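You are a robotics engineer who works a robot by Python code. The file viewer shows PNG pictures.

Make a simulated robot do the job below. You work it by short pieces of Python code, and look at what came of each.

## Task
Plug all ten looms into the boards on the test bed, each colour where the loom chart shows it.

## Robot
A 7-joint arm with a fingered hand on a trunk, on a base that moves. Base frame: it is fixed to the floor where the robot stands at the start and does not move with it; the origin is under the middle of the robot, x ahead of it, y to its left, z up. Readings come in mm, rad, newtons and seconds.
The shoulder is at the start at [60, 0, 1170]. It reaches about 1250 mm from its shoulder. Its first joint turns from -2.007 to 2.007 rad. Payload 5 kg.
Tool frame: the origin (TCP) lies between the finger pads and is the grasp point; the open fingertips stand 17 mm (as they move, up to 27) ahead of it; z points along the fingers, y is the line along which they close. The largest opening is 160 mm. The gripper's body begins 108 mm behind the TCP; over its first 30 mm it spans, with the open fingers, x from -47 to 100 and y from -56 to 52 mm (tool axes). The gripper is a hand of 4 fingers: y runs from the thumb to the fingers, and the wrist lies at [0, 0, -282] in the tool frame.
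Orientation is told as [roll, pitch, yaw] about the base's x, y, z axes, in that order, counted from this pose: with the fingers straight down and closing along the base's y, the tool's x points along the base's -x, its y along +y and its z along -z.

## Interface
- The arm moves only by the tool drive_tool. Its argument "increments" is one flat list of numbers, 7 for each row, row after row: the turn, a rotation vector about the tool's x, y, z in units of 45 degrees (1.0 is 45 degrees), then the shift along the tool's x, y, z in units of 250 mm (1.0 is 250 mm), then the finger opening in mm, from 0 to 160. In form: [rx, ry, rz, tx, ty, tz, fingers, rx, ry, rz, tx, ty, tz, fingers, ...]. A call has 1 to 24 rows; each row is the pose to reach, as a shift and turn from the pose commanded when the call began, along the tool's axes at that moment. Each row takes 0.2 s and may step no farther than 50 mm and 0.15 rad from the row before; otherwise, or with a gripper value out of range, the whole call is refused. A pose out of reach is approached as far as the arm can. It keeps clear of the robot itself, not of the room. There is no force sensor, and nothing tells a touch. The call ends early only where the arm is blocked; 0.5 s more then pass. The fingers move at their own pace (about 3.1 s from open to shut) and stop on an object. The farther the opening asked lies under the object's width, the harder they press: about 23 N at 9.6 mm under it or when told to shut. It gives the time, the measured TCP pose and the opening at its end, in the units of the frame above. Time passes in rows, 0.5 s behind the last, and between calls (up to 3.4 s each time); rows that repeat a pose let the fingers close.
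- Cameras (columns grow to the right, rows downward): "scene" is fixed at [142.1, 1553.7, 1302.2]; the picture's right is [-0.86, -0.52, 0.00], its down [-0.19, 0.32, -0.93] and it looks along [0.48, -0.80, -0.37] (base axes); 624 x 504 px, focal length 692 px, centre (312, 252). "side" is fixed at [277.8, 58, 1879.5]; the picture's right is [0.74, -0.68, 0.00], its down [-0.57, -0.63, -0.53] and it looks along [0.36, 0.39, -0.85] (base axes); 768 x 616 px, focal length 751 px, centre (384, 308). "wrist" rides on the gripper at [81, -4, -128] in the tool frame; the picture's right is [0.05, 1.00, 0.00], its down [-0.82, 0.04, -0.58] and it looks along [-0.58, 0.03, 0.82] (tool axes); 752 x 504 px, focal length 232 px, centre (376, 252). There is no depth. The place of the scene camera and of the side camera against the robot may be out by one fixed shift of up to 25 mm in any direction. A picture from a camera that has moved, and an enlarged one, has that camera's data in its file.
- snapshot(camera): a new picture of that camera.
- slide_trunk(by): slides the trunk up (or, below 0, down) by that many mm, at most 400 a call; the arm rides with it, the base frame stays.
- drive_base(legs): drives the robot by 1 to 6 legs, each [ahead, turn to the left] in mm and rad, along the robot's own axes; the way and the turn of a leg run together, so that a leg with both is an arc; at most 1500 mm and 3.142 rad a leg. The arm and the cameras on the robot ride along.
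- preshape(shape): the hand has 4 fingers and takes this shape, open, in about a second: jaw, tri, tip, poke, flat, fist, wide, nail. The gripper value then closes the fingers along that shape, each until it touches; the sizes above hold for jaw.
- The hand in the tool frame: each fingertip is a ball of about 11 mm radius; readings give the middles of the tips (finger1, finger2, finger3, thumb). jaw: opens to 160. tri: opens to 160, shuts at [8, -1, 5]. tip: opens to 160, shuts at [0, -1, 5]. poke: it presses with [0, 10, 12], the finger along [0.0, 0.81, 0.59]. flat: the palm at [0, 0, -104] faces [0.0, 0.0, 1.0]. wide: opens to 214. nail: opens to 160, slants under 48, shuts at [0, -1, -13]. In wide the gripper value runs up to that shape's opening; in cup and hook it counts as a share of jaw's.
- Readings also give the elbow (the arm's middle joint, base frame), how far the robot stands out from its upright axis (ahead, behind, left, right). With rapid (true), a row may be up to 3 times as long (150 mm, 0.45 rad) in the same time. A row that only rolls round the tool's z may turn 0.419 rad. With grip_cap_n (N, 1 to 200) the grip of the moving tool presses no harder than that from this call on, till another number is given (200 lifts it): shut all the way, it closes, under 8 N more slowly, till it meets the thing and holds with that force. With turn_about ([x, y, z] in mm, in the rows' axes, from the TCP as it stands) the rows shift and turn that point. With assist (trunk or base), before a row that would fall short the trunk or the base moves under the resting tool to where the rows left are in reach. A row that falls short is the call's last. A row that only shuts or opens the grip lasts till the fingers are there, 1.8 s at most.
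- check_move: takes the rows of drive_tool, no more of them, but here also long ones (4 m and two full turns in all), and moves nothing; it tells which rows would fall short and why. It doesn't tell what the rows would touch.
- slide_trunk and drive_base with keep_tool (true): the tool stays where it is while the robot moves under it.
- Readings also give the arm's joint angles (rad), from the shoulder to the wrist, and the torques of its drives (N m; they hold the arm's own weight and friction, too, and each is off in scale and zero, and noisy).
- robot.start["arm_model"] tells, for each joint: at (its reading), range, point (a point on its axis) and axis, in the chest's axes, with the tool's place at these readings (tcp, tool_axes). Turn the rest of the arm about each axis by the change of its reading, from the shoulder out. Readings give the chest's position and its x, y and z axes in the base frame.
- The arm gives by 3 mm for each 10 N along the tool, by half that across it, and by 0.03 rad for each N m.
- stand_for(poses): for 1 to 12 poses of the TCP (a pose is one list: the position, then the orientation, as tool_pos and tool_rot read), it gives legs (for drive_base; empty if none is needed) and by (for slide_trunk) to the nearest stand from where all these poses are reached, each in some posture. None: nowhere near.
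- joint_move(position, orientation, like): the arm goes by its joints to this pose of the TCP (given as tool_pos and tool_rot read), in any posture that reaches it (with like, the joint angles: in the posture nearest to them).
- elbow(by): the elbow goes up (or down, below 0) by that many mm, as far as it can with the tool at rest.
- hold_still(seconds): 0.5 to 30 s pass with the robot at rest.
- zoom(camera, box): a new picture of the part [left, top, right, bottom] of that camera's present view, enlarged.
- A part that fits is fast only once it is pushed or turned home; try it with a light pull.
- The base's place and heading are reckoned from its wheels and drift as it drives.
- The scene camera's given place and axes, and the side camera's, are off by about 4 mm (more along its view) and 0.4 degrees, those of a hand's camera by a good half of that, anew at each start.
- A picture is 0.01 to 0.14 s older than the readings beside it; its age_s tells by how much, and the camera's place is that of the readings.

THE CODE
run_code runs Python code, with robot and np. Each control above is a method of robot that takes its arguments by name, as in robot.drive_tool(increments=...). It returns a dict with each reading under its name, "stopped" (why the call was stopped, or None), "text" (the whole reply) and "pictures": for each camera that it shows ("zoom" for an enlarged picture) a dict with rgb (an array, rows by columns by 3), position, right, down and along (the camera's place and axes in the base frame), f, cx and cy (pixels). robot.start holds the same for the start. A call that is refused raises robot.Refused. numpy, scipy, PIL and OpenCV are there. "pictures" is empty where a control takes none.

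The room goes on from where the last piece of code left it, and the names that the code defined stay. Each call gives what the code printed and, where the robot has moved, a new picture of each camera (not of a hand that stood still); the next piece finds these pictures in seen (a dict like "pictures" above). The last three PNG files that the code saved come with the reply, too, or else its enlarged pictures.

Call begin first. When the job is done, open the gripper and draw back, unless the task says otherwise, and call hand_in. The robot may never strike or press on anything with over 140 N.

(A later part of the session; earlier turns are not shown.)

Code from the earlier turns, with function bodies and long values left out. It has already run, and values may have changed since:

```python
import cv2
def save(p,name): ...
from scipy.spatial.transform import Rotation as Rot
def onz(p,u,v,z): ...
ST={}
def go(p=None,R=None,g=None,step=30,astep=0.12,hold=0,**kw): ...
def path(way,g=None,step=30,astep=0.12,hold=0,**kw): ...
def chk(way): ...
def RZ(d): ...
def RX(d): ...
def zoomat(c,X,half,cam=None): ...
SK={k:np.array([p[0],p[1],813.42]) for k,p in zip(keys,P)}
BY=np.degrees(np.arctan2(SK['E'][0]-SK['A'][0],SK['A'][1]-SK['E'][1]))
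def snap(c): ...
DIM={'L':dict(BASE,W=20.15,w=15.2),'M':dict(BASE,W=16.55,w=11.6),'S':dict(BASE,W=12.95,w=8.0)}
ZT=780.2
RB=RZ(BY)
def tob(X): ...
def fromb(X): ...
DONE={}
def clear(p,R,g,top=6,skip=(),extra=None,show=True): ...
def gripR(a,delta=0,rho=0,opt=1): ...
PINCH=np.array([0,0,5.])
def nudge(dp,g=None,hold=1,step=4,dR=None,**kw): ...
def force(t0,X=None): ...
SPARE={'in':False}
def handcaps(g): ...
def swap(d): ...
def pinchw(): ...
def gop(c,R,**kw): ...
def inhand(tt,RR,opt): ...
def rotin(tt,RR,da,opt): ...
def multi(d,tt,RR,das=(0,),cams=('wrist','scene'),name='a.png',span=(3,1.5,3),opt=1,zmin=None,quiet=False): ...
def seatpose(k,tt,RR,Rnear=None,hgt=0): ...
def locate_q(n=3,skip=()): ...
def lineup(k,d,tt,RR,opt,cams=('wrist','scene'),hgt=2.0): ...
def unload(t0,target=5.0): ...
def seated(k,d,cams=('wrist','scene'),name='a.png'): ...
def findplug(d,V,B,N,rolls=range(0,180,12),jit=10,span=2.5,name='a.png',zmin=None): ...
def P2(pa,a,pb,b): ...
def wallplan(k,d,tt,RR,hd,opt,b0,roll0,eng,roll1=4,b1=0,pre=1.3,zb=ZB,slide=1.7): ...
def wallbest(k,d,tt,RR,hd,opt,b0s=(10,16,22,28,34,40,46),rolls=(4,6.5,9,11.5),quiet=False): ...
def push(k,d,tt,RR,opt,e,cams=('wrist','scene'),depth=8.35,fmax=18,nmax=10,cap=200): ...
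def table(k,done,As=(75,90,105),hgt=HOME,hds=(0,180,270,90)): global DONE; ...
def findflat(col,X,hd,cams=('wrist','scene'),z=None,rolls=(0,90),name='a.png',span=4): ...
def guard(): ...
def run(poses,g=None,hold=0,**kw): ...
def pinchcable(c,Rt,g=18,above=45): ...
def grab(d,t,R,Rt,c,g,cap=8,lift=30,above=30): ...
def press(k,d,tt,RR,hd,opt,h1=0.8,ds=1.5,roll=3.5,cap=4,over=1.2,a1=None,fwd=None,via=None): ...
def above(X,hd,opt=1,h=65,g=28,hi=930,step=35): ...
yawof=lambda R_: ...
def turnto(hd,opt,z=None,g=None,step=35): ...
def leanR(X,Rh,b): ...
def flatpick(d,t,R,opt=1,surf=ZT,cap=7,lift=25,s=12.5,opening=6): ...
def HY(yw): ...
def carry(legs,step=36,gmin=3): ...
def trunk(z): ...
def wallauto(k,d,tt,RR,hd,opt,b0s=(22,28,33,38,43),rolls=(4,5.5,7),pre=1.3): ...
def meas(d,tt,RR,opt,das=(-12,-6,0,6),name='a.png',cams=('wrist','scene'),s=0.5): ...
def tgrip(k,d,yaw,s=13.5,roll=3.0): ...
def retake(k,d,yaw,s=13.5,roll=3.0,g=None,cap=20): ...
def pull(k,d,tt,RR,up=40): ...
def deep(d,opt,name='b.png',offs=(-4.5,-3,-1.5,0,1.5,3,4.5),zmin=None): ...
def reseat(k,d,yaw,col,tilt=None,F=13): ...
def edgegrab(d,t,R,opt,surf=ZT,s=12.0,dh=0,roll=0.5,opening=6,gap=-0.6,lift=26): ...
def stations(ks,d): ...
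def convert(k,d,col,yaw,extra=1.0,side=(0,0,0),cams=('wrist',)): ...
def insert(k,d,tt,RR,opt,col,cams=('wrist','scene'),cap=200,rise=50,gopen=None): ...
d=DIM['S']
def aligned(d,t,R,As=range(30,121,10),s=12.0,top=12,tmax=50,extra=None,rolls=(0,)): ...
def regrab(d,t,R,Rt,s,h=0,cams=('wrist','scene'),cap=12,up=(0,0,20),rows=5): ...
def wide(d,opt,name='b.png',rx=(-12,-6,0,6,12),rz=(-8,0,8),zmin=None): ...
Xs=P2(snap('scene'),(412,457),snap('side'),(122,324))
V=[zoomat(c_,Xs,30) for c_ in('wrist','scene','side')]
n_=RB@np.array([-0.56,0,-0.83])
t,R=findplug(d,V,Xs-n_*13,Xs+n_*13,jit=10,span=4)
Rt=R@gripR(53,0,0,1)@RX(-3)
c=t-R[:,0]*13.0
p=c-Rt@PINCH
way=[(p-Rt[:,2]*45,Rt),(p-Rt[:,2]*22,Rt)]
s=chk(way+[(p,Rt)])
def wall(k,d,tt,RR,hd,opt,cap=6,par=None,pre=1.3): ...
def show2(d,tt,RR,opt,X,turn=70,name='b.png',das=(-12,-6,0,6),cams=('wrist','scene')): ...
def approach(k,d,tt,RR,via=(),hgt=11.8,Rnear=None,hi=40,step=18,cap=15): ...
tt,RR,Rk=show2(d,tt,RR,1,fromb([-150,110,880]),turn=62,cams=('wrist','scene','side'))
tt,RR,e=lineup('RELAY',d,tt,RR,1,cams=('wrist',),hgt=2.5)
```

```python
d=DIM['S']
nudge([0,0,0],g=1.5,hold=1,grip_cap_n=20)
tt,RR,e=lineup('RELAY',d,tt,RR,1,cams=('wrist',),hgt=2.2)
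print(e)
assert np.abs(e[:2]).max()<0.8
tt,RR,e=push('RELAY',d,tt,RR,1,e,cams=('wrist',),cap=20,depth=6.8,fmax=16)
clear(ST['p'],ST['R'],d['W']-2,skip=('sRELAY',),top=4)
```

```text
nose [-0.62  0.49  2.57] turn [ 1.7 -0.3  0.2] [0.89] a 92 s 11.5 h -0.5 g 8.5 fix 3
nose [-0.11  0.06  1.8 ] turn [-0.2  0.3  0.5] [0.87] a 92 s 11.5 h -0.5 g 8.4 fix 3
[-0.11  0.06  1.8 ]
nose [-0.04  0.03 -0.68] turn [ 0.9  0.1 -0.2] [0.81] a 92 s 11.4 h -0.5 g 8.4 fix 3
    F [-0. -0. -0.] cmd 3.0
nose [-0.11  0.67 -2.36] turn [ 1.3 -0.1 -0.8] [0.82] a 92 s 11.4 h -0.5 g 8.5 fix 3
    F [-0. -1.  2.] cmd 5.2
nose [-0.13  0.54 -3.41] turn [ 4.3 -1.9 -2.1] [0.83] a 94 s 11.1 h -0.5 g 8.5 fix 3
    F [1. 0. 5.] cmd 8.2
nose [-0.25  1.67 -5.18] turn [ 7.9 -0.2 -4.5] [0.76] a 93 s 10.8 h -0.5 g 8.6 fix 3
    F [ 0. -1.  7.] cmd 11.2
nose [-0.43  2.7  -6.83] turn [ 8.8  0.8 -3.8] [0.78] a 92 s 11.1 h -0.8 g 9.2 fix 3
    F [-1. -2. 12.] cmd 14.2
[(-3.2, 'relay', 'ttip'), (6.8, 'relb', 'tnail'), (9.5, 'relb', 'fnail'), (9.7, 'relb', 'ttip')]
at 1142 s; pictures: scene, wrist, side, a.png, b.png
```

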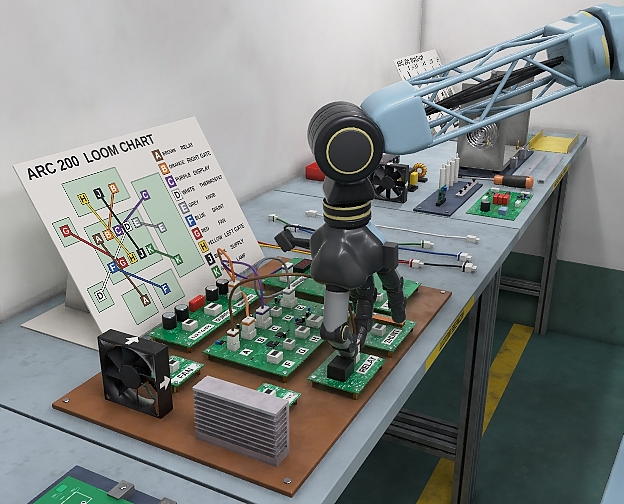

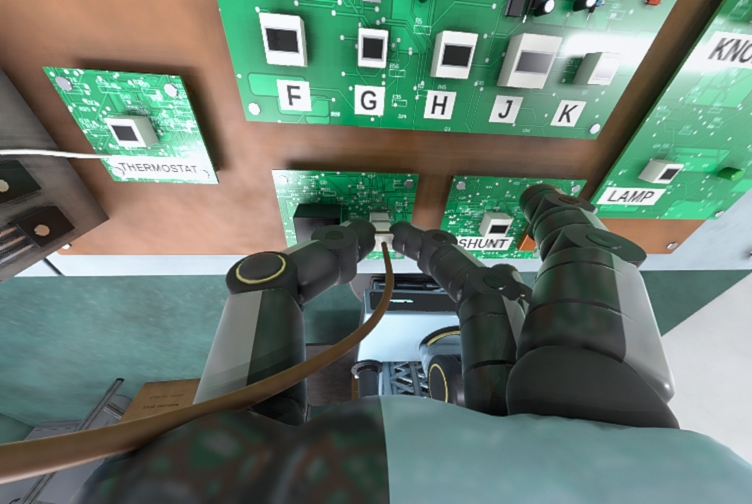

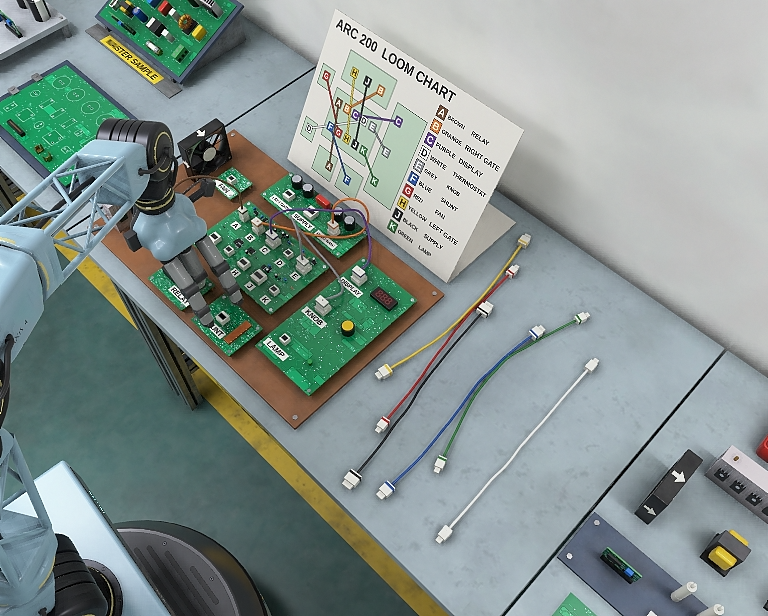

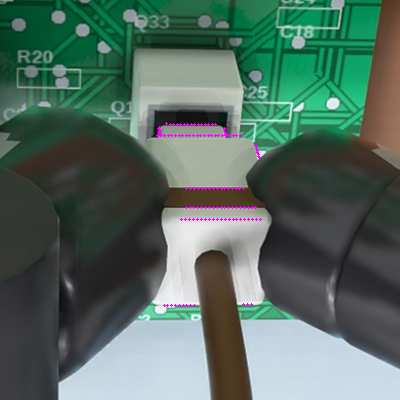

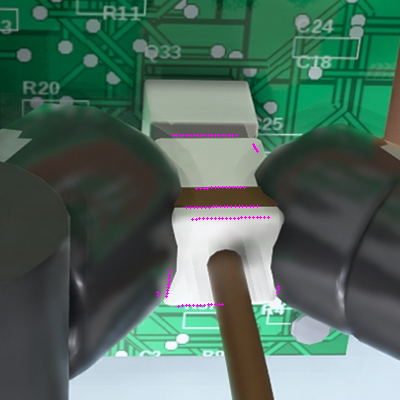

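```python
print(unload(ST['t0'],target=2.0).round(0))
# roll so that the thumb side rises
c=pinchw(); Rn=Rot.from_rotvec(RB[:,0]*np.radians(4)).as_matrix()@ST['R']
gop(c+[0,0,0.5],Rn,step=2,astep=0.04,g=d['W']+2.5,hold=3,grip_cap_n=200); SPARE['in']=False
print(ST['r']['grip_width'],(force(ST['t0'])@RB).round(0))
nudge([0,0,8],step=2.5,hold=0); nudge([0,0,8],g=d['W']+7,step=4,hold=0); nudge([0,0,24],step=8,hold=2)
e=seated('RELAY',d)
```

```text
[-0. -1.  4.]
16.7 [-1. -4.  0.]
RELAY shoulder [ 0.18 -0.22  1.79] turn [ 0.1  1.2 -0.5] [0.81, 0.81]
at 1147 s; pictures: scene, wrist, side, a.png
```

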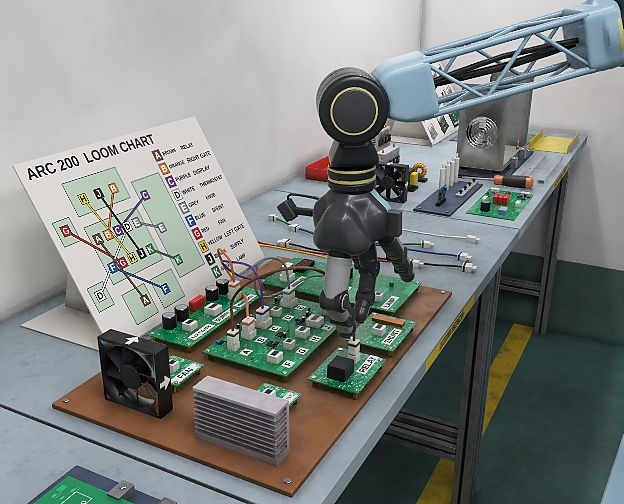

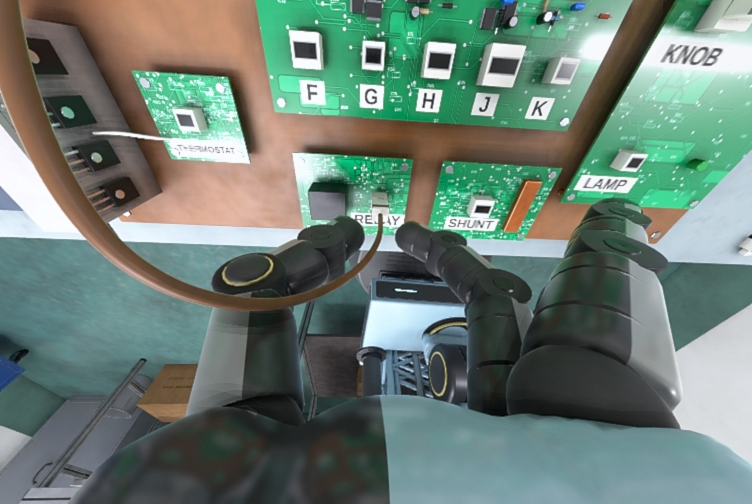

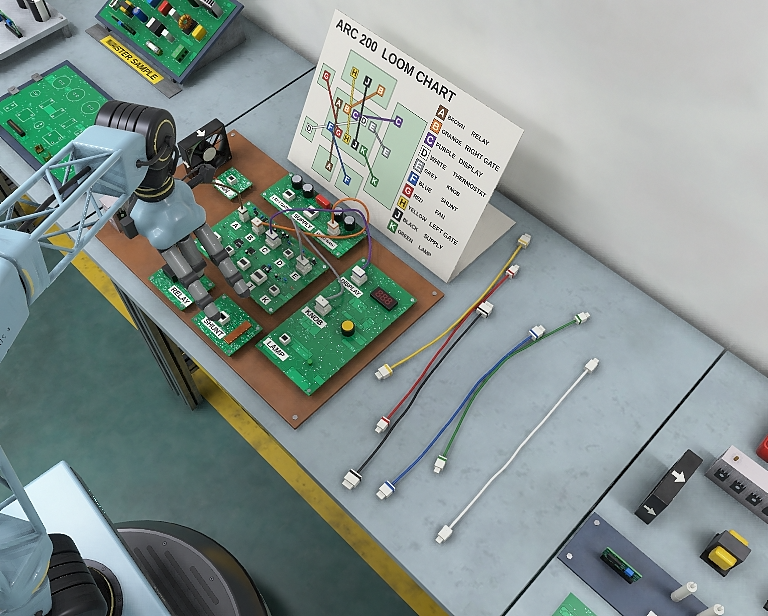

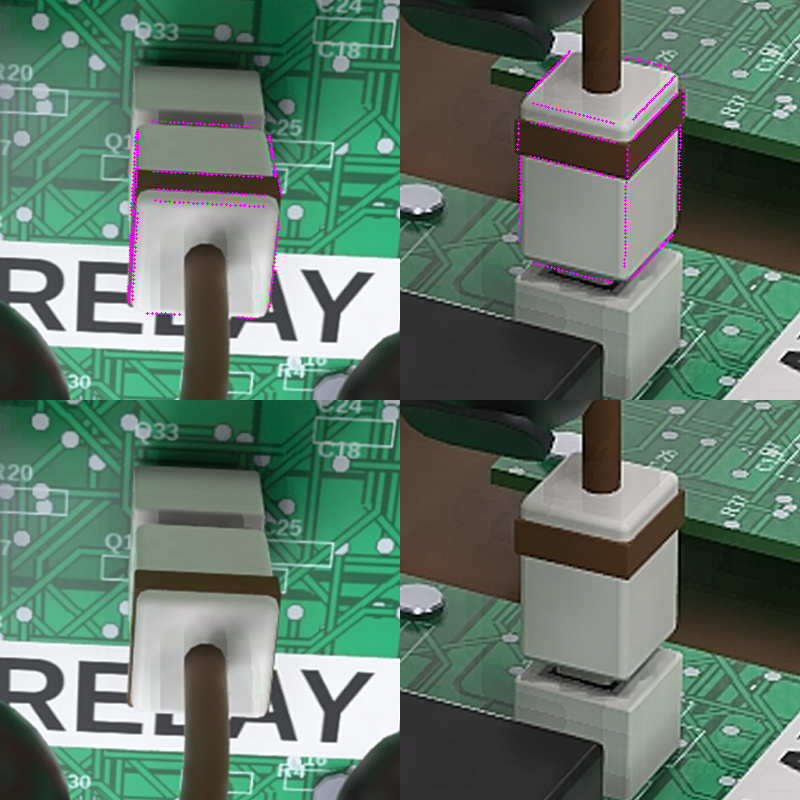

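```python
dt=swap(d); p,Rt,t,Q=tgrip('RELAY',dt,270,14); SPARE['in']=False
clear(p,Rt,dt['W']+7,top=4,skip=('sRELAY',))
s=chk([(p+[0,0,42],Rt),(p,Rt)]); print(s)
go(p+[0,0,42],Rt,g=dt['W']+8,step=10,astep=0.12,hold=1)
ST['plug']=(t,Q); e=seated('RELAY',dt)
```

```text
[(9.5, 'relb', 'tnail'), (11.6, 'relb', 'fnail'), (12.2, 'relb', 'ttip'), (17.5, 'relay', 'ttip')]
every row is in reach
fingertips at the last pose, as now bent (base frame): [[637.0, 861.0, 852.0], [538.0, 825.0, 827.0], [643.0, 801.0, 853.0], [496.0, 823.0, 827.0]]
RELAY shoulder [ 0.36 -0.45  1.66] turn [ 0.2  0.9 -0.5] [0.79, 0.88]
at 1150 s; pictures: scene, wrist, side, a.png
```

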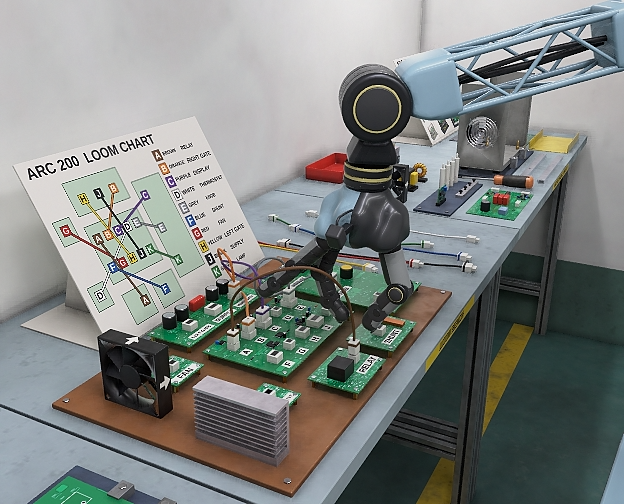

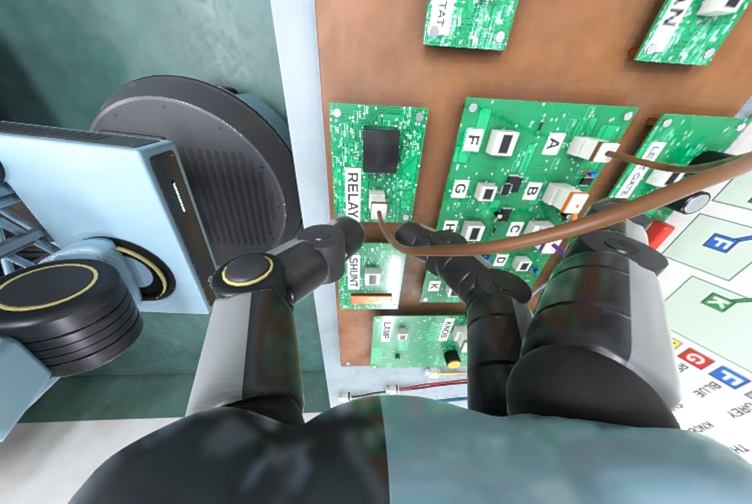

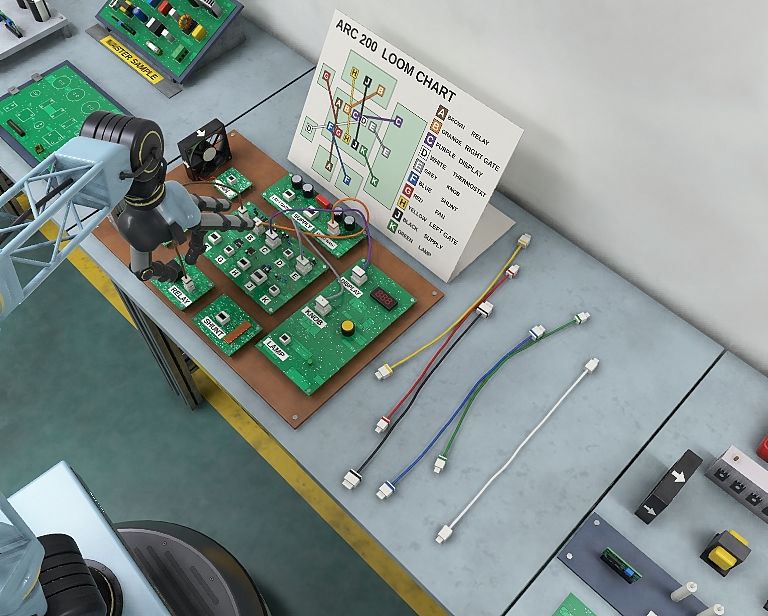

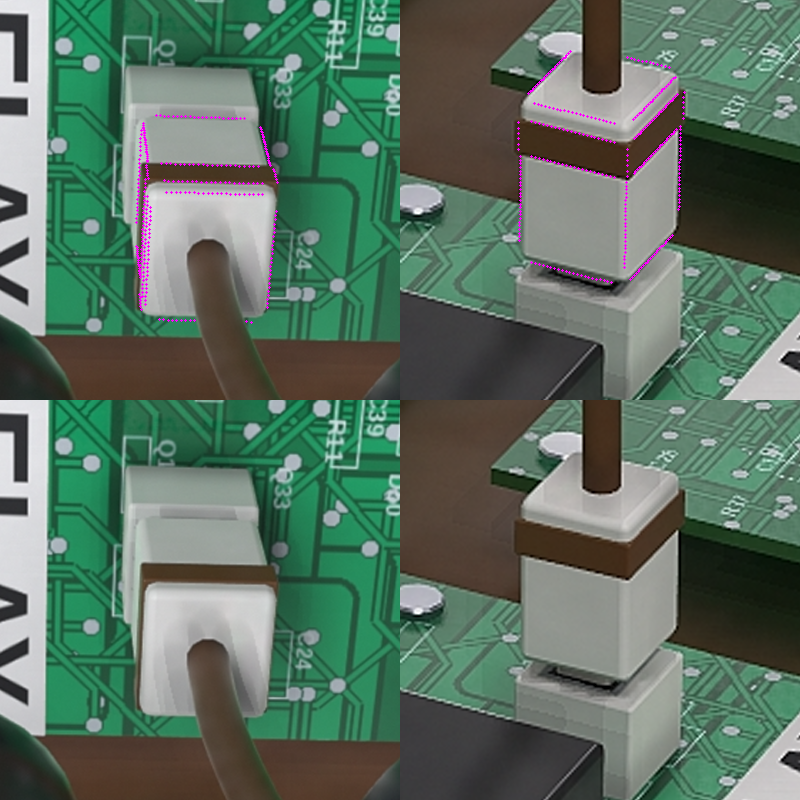

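```python
e=reseat('RELAY',dt,270,'brown',F=14)
```

```text
press [-1. -1. 10.] unload [-2. -1.  5.]
RELAY shoulder [ 0.13 -0.07 -0.4 ] turn [-0.2  0.7 -0.2] [0.8, 0.9]
at 1164 s; pictures: scene, wrist, side, a.png
```

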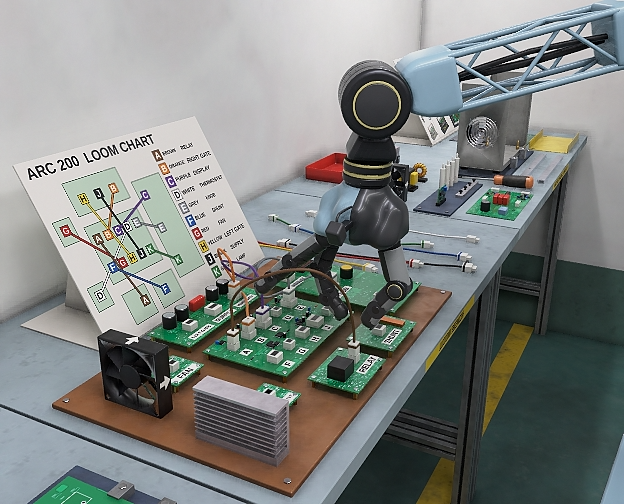

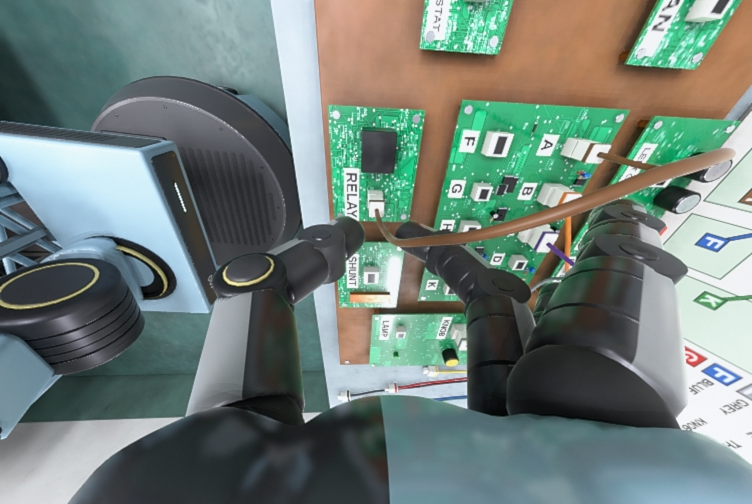

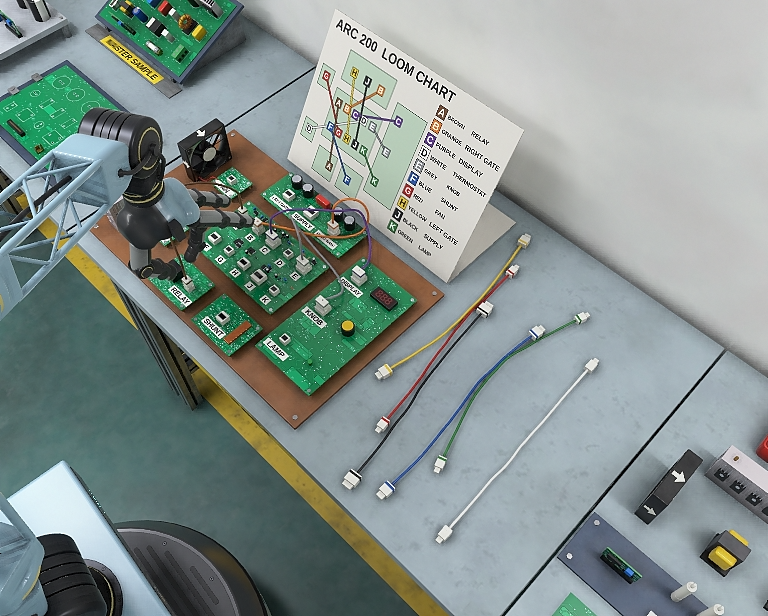

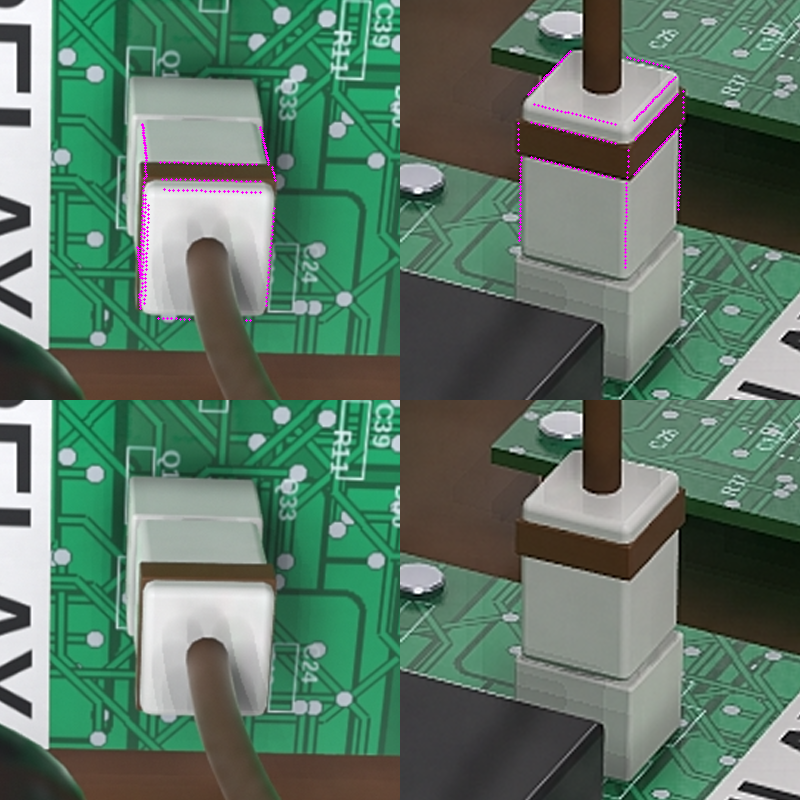

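```python
nudge(RB@[-5,-35,15],step=10,hold=0); nudge(RB@[0,-50,70],step=25,hold=0)
go(np.array([560,560,990.]),HY(230),step=35,astep=0.14,hold=1)
ims=[zoomat('scene',fromb(np.array([-60,20,850.])),170)['rgb'],zoomat('side',fromb(np.array([-60,0,830.])),190)['rgb']]
save(np.hstack([cv2.resize(i,(780,630)) for i in ims]),'a.png')
```

```text
at 1169 s; pictures: scene, wrist, side, a.png
```

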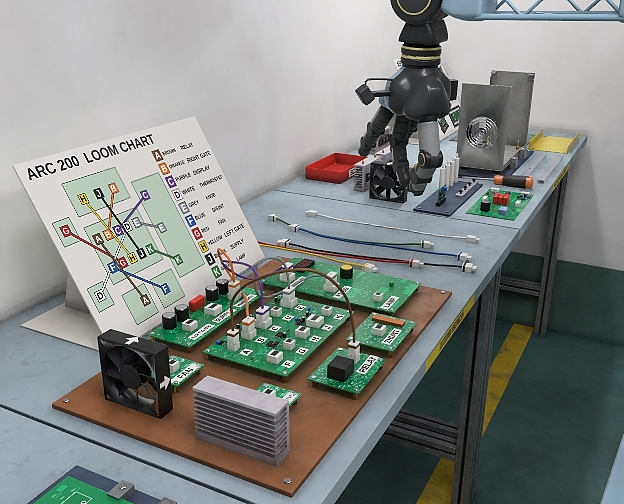

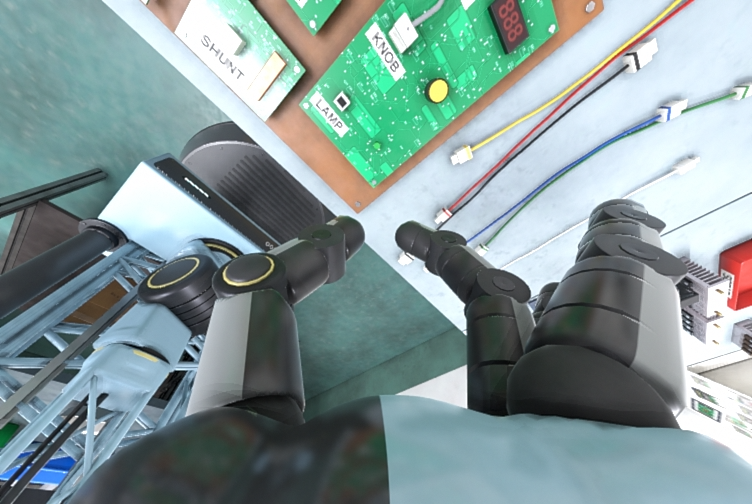

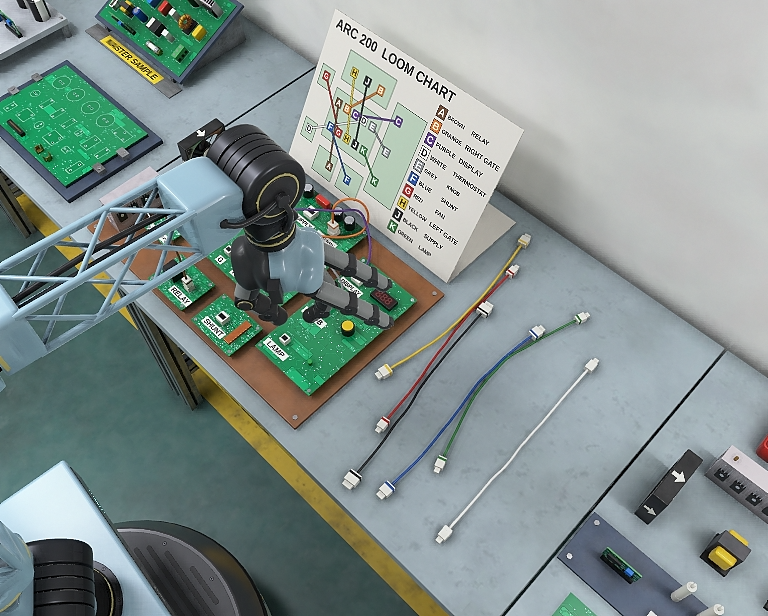

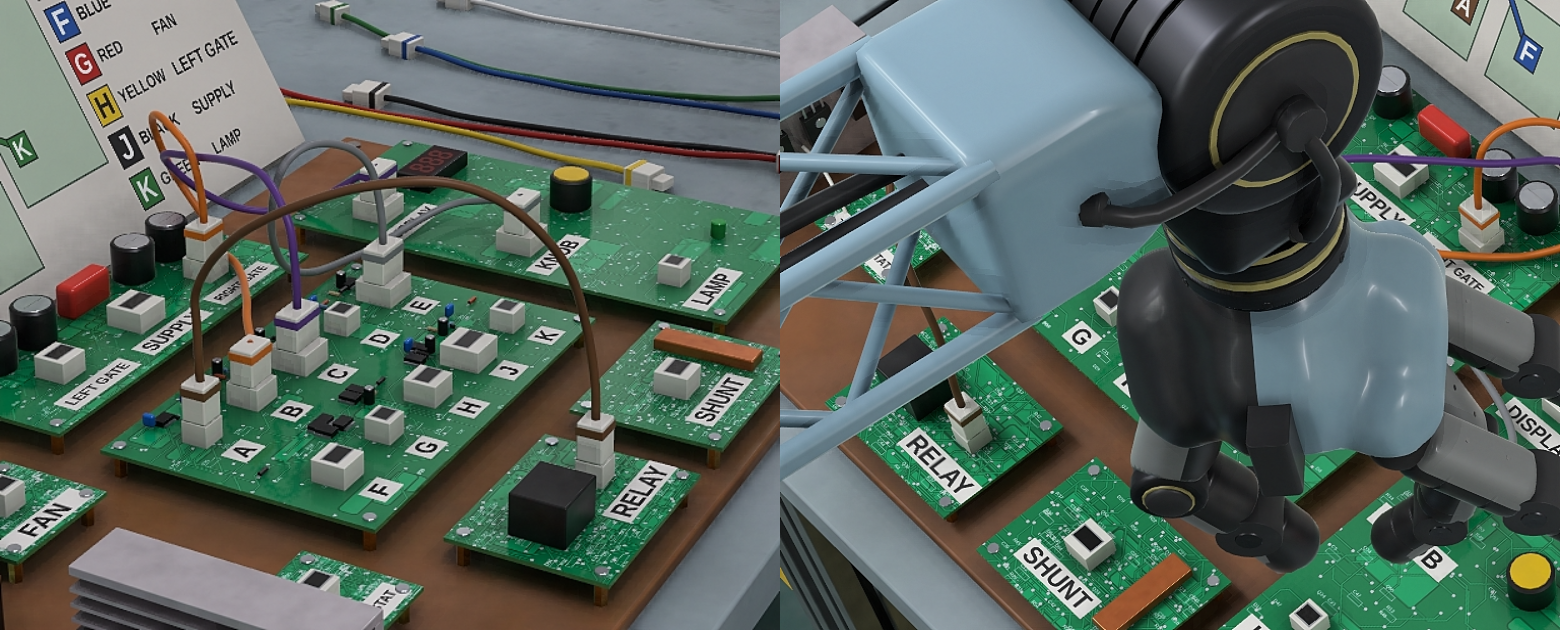

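```python
rem=[k for k in SK if k not in DONE]
print('now')
for k in rem: table(k,list(DONE))
print('all filled')
for k in rem: table(k,list(SK))
for k,(a,b,r) in handcaps(9).items(): print(k,a.round(0),b.round(0),r)
```

```text
now
D        0:a90 -4.5 pE/ttip             | 180:a90 -4.5 pC/ttip           | 270:a105 -3.2 pRGATE/sp-30     | 90:a90 -0.6 far/tnail         
F        0:a90 6.3 mainb/tnail          | 180:a90 6.3 mainb/tnail        | 270:a90 6.5 mainb/tnail        | 90:a75 1.7 relay/spn30        
G        0:a90 6.4 mainb/tnail          | 180:a90 6.4 mainb/tnail        | 270:a90 4.3 mid/ftip           | 90:a105 -0.9 mid/tnail        
H        0:a90 4.5 sJ/ttip              | 180:a90 6.3 mainb/tnail        | 270:a90 4.3 mid/ftip           | 90:a105 -3.3 pRELAY/sp-30     
J        0:a90 5.9 sK/ttip              | 180:a90 4.5 sH/ttip            | 270:a90 4.3 mid/ftip           | 90:a90 -0.6 mid/tnail         
K        0:a90 6.4 mainb/tnail          | 180:a75 -2.7 pKNOB/sp30        | 270:a90 6.5 mainb/tnail        | 90:a90 0.5 mid/tnail          
SHUNT    0:a90 6.3 shb/tnail            | 180:a90 6.3 shb/tnail          | 270:a90 6.2 sJ/spn30           | 90:a90 6.5 shb/tnail          
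LAMP     0:a90 6.4 dispb/tnail          | 180:a90 6.4 dispb/tnail        | 270:a90 6.5 dispb/tnail        | 90:a90 6.5 dispb/tnail        
SUPPLY   0:a90 6.2 supb/tnail           | 180:a90 6.2 supb/tnail         | 270:a90 -11.5 chart/spn30      | 90:a105 -2.9 pB/sp-30         
LGATE    0:a90 6.3 supb/tnail           | 180:a75 3.4 cap-46/spn30       | 270:a90 -11.5 chart/spn30      | 90:a75 -4.9 cap70/ttip        
FAN      0:a75 -13.9 fan/sp-30          | 180:a90 -16.6 fan/tprox        | 270:a90 6.5 fanb/tnail         | 90:a90 6.5 fanb/tnail         
THERMO   0:a90 -15.9 hs/sp-30           | 180:a105 0.5 hs/tprox          | 270:a90 6.5 thb/tnail          | 90:a90 6.5 thb/tnail          
all filled
D        0:a90 -4.5 pE/ttip             | 180:a90 -4.5 pC/ttip           | 270:a75 -5.8 pRGATE/sp-30      | 90:a90 -0.6 far/tnail         
F        0:a90 -3.0 pG/ttip             | 180:a90 -3.1 pG/ftip           | 270:a90 6.5 mainb/tnail        | 90:a75 1.7 relay/spn30        
G        0:a90 -3.2 pF/ftip             | 180:a90 -3.2 pH/ftip           | 270:a90 4.3 mid/ftip           | 90:a105 -0.9 mid/tnail        
H        0:a90 -5.9 pJ/ttip             | 180:a90 -5.5 pJ/ftip           | 270:a90 4.3 mid/ftip           | 90:a105 -3.3 pRELAY/sp-30     
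J        0:a90 -5.5 pH/ftip             | 180:a90 -6.0 pH/ttip           | 270:a90 4.3 mid/ftip           | 90:a75 -3.3 pSHUNT/sp30       
K        0:a90 -4.2 pJ/ftip             | 180:a75 -4.7 pJ/ttip           | 270:a90 6.5 mainb/tnail        | 90:a105 -3.2 pSHUNT/sp-30     
SHUNT    0:a90 6.3 shb/tnail            | 180:a75 5.1 shb/tnail          | 270:a75 -3.9 pK/sp-30          | 90:a90 6.5 shb/tnail          
LAMP     0:a90 1.1 pSHUNT/sp30          | 180:a90 6.4 dispb/tnail        | 270:a90 6.5 dispb/tnail        | 90:a90 6.5 dispb/tnail        
SUPPLY   0:a90 6.2 supb/tnail           | 180:a90 6.2 supb/tnail         | 270:a90 -11.5 chart/spn30      | 90:a105 -7.7 pD/sp30          
LGATE    0:a90 6.3 pFAN/sp30            | 180:a75 3.4 cap-46/spn30       | 270:a90 -11.5 chart/spn30      | 90:a75 -4.9 cap70/ttip        
FAN      0:a75 -13.9 fan/sp-30          | 180:a90 -16.6 fan/tprox        | 270:a90 6.5 fanb/tnail         | 90:a90 6.5 fanb/tnail         
THERMO   0:a90 -15.9 hs/sp-30           | 180:a90 -2.9 pF/sp30           | 270:a90 6.5 thb/tnail          | 90:a90 6.5 thb/tnail          
ftip [ 0. 14.  6.] [  0.  34. -10.] 9.9
fj [ -2.  34. -10.] [  2.  34. -10.] 11
fmid [  0.  34. -10.] [  0.  48. -49.] 11
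fprox [  0.  48. -49.] [   0   40 -105] 13
ttip [  0. -16.   4.] [  0. -28. -17.] 11.7
tj [ -3. -28. -17.] [  3. -28. -17.] 13
tmid [  0. -28. -17.] [  0. -52. -51.] 13
tprox [  0. -52. -51.] [   0  -38 -105] 17
tnail [ -6. -20.  17.] [  6. -20.  17.] 1.0
fnail [-5. 12. 17.] [ 5. 12. 17.] 1.0
cam [  85   -5 -131] [  95   -5 -146] 13
camarm [  50   -5 -142] [  90   -5 -142] 7
box [ -54  -15 -145] [ -54   15 -145] 14
box2 [ -54  -15 -160] [ -54   15 -160] 14
wrist [   0    0 -190] [   0    0 -290] 52
wrist2 [   0    0 -282] [   0    0 -283] 75
sp-30 [-30.  95.   5.] [-30  78 -50] 10.3
spp-30 [-30  78 -50] [ -30   42 -105] 13
spn-30 [-35. 103.  16.] [-25. 103.  16.] 1.0
sp30 [30. 95.  5.] [ 30  78 -50] 10.3
spp30 [ 30  78 -50] [  30   42 -105] 13
spn30 [ 25. 103.  16.] [ 35. 103.  16.] 1.0
palm-25 [ -25  -32 -131] [ -25   32 -131] 26
palm25 [  25  -32 -131] [  25   32 -131] 26
at 1169 s; pictures: none, as the robot has not moved
```

```python
ps=snap('side')
PX={'yellow':((384,372),(524,241)),'red':((383,424),(513,271)),'black':((351,479),(484,310)),'blue':((386,490),(536,332)),'green':((440,464),(583,318)),'white':((443,534),(591,365))}
for c,(a,b) in PX.items():
    A_=onz(ps,*a,ZT+6);B_=onz(ps,*b,ZT+6); print(c,A_.round(0),B_.round(0),'bed',tob(A_).round(0),tob(B_).round(0),round(np.linalg.norm(A_-B_)))
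z=robot.zoom(camera='side',box=[335,220,625,555])['pictures']['zoom']['rgb']; print(z.shape)
z2=robot.zoom(camera='scene',box=[250,200,490,290])['pictures']['zoom']['rgb']
save(cv2.resize(z,None,fx=1.5,fy=1.5),'a.png'); save(cv2.resize(z2,None,fx=2,fy=2),'b.png')
keep=dict(DONE); DONE['LAMP']='x'
stations(['SHUNT','K','J','H','G','F','THERMO'],DIM['S']); DONE.pop('LAMP'); stations(['LAMP'],DIM['S'])
```

```text
yellow [663. 489. 786.] [1030.  517.  786.] bed [ -41. -314.  786.] [ 327. -310.  786.] 368
red [601. 422. 786.] [966. 485. 786.] bed [-107. -377.  786.] [ 262. -338.  786.] 370
black [506. 388. 786.] [869. 463. 786.] bed [-204. -404.  786.] [ 164. -354.  786.] 371
blue [534. 341. 786.] [903. 374. 786.] bed [-179. -454.  786.] [ 191. -444.  786.] 370
green [621. 316. 786.] [983. 339. 786.] bed [ -93. -484.  786.] [ 269. -484.  786.] 362
white [551. 238. 786.] [923. 272. 786.] bed [-168. -558.  786.] [ 205. -547.  786.] 373
(616, 768, 3)
SHUNT 0/o2 p1.1 w4.9 | 90/o1 p1.1 w1.9 | 270/o2 p1.1 w6.0
K 0/o1 p0.9 w-0.6 | 90/o2 p1.1 w-0.1
J 0/o1 p0.9 w0.7 | 0/o2 p0.9 w4.9
H 0/o1 p0.9 w-0.6 | 0/o2 p0.9 w0.7
G 0/o1 p0.9 w6.0
F 0/o2 p0.9 w-0.6 | 270/o1 p1.1 w-0.1
THERMO 90/o1 p1.1 w6.0 | 90/o2 p1.1 w6.0 | 270/o1 p1.1 w3.2 | 270/o2 p1.1 w6.0
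LAMP 0/o2 p1.1 w4.9 | 90/o1 p1.1 w6.0 | 180/o1 p1.1 w4.9 | 180/o2 p0.9 w4.9 | 270/o2 p1.1 w6.0
at 1169 s; pictures: a.png, b.png
```

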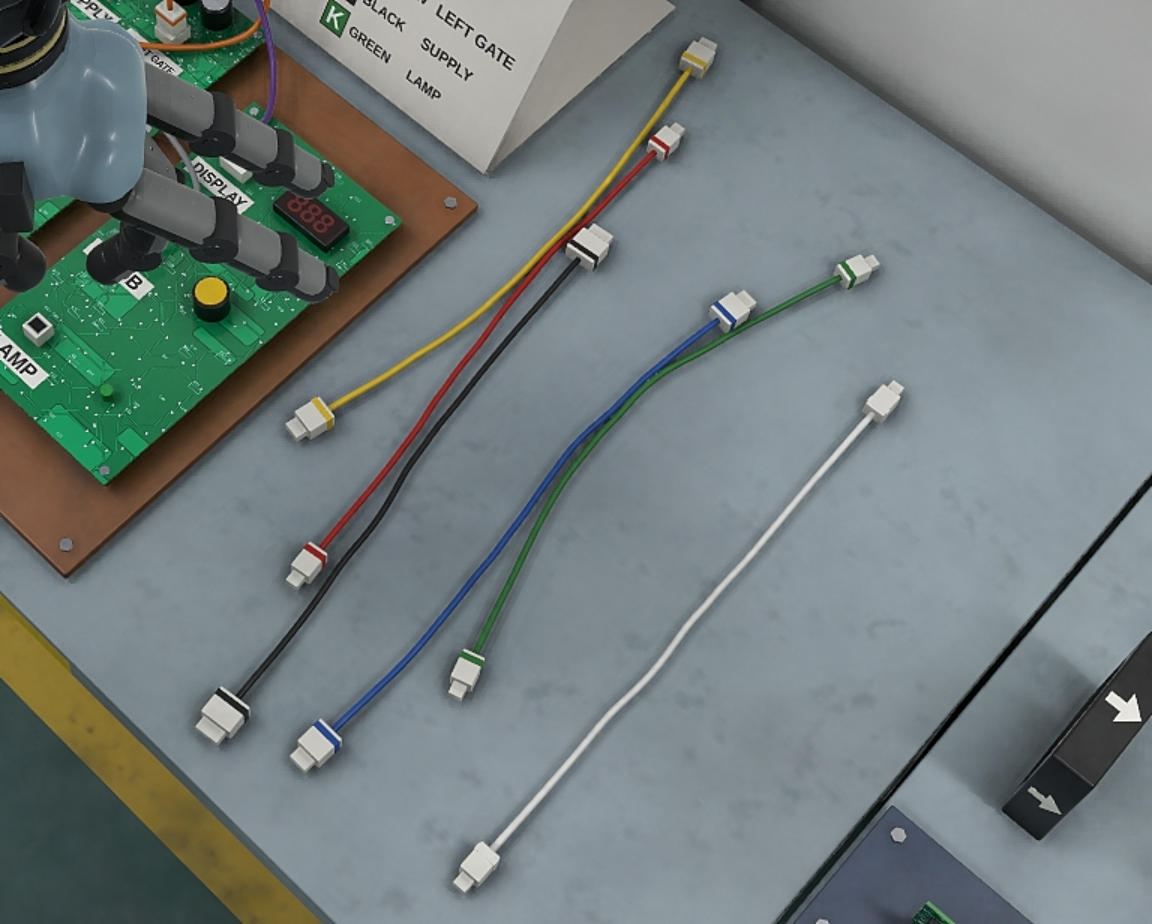

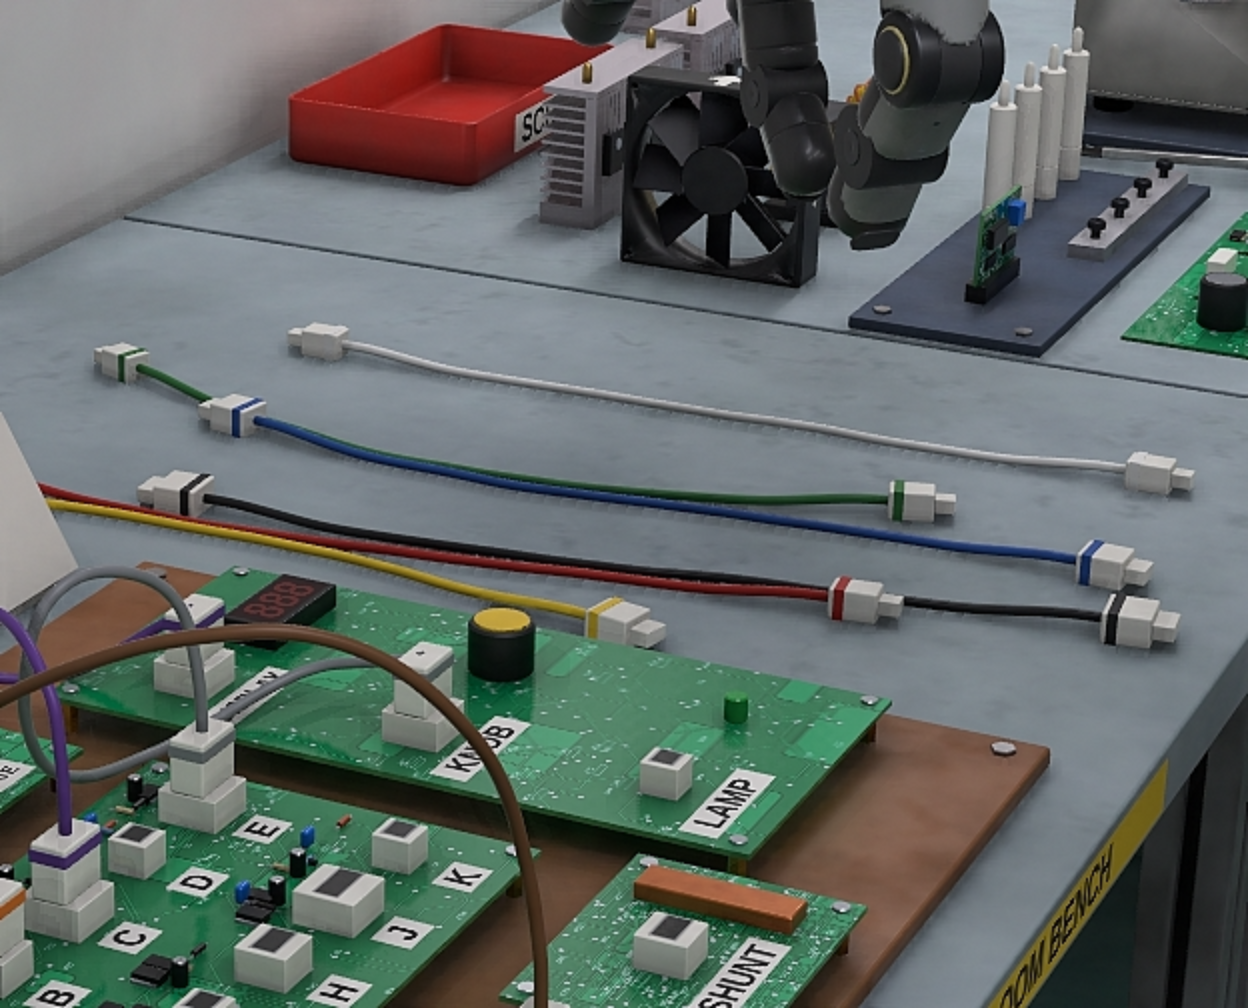

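```python
col='white'; X=np.array([551,238,786.]); 
print(ST['r']['chest position'])
above(X,187,1)
locate_q()
d,t,R=findflat(col,X,187,span=6)
```

```text
[14.3, 561.7, 740.6]
STOPPED stopped in row 7: the arm was blocked (arm near the robot's body); the commanded pose is now the measured one
Traceback (most recent call last):
  File "code197", line 3, in <module>
    above(X,187,1)
    ~~~~~^^^^^^^^^
  File "code129", line 11, in above
    SPARE['in']=False; path(way,g=g,step=step,hold=1,grip_cap_n=200)
                       ~~~~^^^^^^^^^^^^^^^^^^^^^^^^^^^^^^^^^^^^^^^^^
  File "code8", line 41, in path
    return run(rows_for(way,step,astep),g,hold,**kw)
  File "code95", line 19, in run
    print('STOPPED',r['stopped']); raise RuntimeError(r['text'][:600])
                                   ^^^^^^^^^^^^^^^^^^^^^^^^^^^^^^^^^^^
RuntimeError: time: 1170.2
tool_pos: [557.1, 406.9, 931.3]
tool_rot: [0.028, 0.006, -2.627]
grip_width: 27.8
shape: tip
fingertips: [[29.7, 124.9, -15.7], [0.0, 24.6, 6.5], [-29.9, 123.7, -14.7], [-0.4, -25.1, 3.8]]
joint angles: [0.597, -0.012, 0.302, 1.731, -0.01, 1.396, 0.752]
joint torques: [-0.92, -20.57, 0.09, -16.4, -0.02, -0.34, 0.01]
elbow: [108.6, 552.3, 1240.0]
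joints allow a turn about the tool's z of: [2.094, -3.665]
trunk travel left (down, up): [-95.0, 895.0]
robot x, y, heading: [19.7, 562.7, -0.015]
stands out: [650.0, 310.0, 350.0, 350.0]
chest position: [14.4, 561.3, 740.6]
chest axes: [[
at 1170 s; pictures: scene, wrist, side
```

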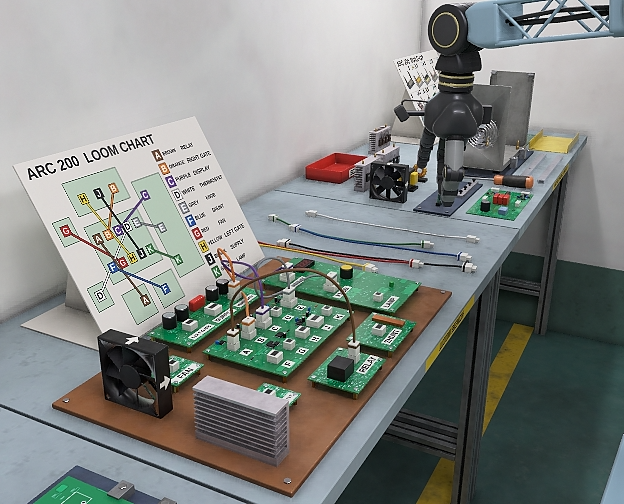

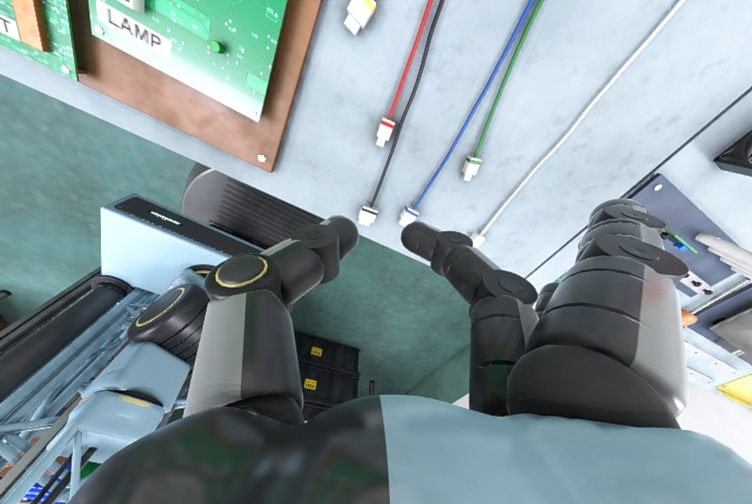

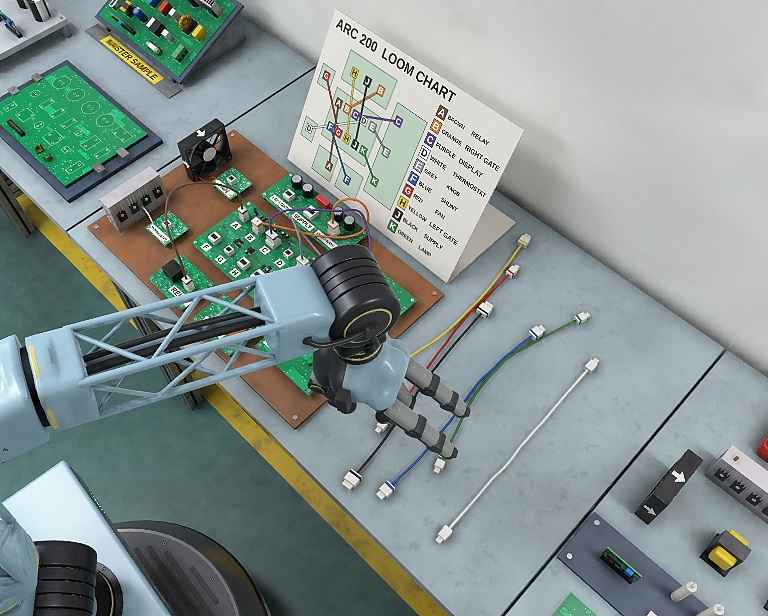

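```python
trunk(900)
above(X,187,1)
locate_q()
d,t,R=findflat(col,X,187,span=6); print(ST['q'])
```

```text
trunk None 899.7 [ 0.59  0.07  0.32  2.   -0.04  1.05  0.79]
STOPPED stopped in row 2: the arm was blocked (arm near the robot's body); the commanded pose is now the measured one
Traceback (most recent call last):
  File "code198", line 2, in <module>
    above(X,187,1)
    ~~~~~^^^^^^^^^
  File "code129", line 11, in above
    SPARE['in']=False; path(way,g=g,step=step,hold=1,grip_cap_n=200)
                       ~~~~^^^^^^^^^^^^^^^^^^^^^^^^^^^^^^^^^^^^^^^^^
  File "code8", line 41, in path
    return run(rows_for(way,step,astep),g,hold,**kw)
  File "code95", line 19, in run
    print('STOPPED',r['stopped']); raise RuntimeError(r['text'][:600])
                                   ^^^^^^^^^^^^^^^^^^^^^^^^^^^^^^^^^^^
RuntimeError: time: 1173.9
tool_pos: [557.6, 400.3, 931.7]
tool_rot: [0.029, 0.006, -2.645]
grip_width: 27.9
shape: tip
fingertips: [[29.7, 124.9, -15.7], [0.0, 24.6, 6.5], [-29.2, 125.2, -15.3], [-0.4, -25.1, 3.8]]
joint angles: [0.59, 0.07, 0.302, 2.0, -0.044, 1.051, 0.794]
joint torques: [-0.99, -23.71, 0.87, -14.35, 0.13, -0.33, 0.03]
elbow: [142.4, 528.9, 1393.8]
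joints allow a turn about the tool's z of: [2.094, -0.873]
trunk travel left (down, up): [-254.0, 736.0]
robot x, y, heading: [19.7, 562.7, -0.014]
stands out: [649.0, 310.0, 350.0, 350.0]
chest position: [12.8, 562.1, 899.7]
chest axes: [[0.9
at 1174 s; pictures: scene, wrist, side
```

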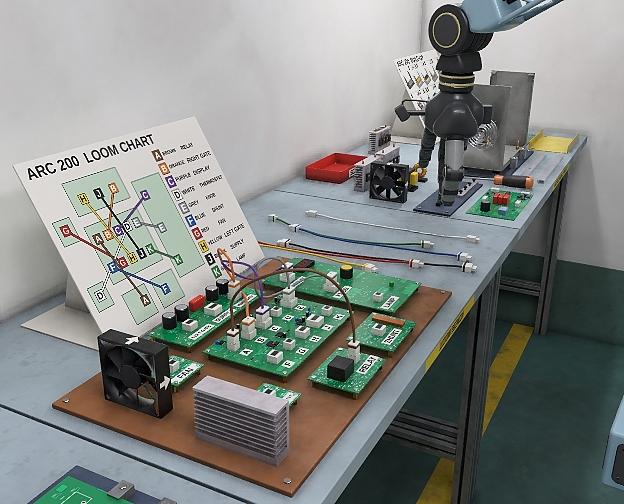

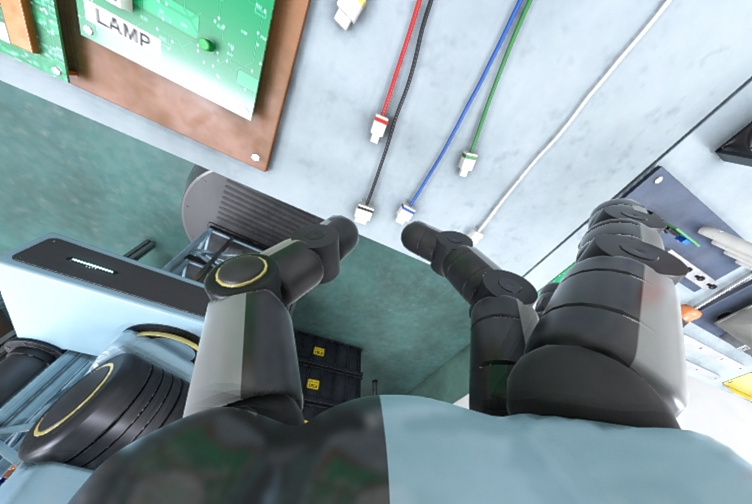

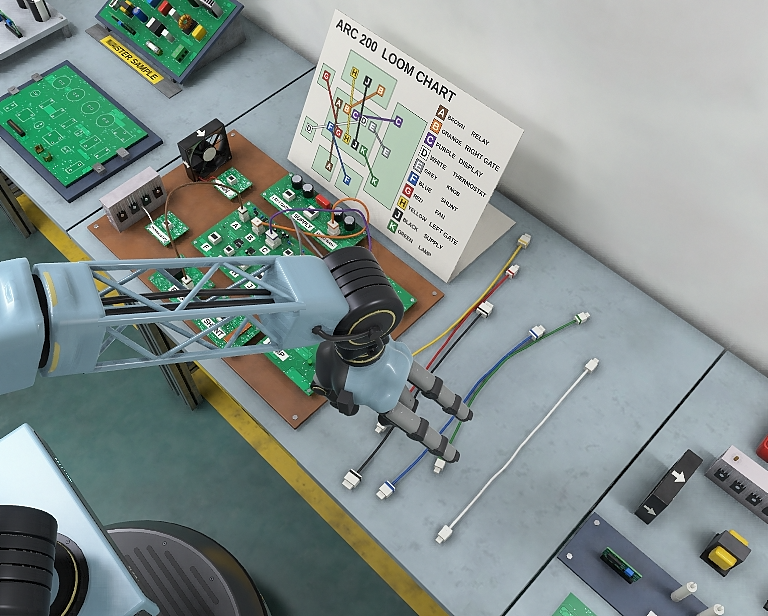

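```python
am=robot.start['arm_model']; print(am)
print(robot.start['joint angles'])
```

```text
{'at': [-0.8772, 0.43686, 0.70564, 1.78076, -0.32323, 1.04283, 0.13055], 'range': [[-1.95477, 1.95477], [-0.31416, 2.70526], [-2.56563, 2.56563], [0.03491, 2.56563], [-2.86234, 2.86234], [-2.00713, 2.00713], [-3.00197, 3.00197]], 'point': [[60.0, -0.3, -99.9], [60.0, -0.4, 0.1], [100.5, 48.3, 135.8], [192.5, 202.7, 438.5], [186.8, 351.3, 399.7], [151.4, 619.7, 241.9], [151.4, 619.7, 171.9]], 'axis': [[0.0, 0.0003, -1.0], [-0.7689, 0.6393, 0.0002], [0.2705, 0.3251, 0.9062], [-0.961, 0.0347, 0.2744], [-0.1129, 0.8565, -0.5036], [-0.9914, -0.1306, 0.0], [0.0, 0.0002, -1.0]], 'slides': [False, False, False, False, False, False, False], 'tcp': [151.4, 619.7, -39.9], 'tool_axes': [[-1.0, -0.0004, 0.0], [-0.0004, 1.0, 0.0002], [0.0, 0.0002, -1.0]]}
[-0.878, 0.436, 0.705, 1.78, -0.323, 1.042, 0.131]
at 1174 s; pictures: none, as the robot has not moved
```

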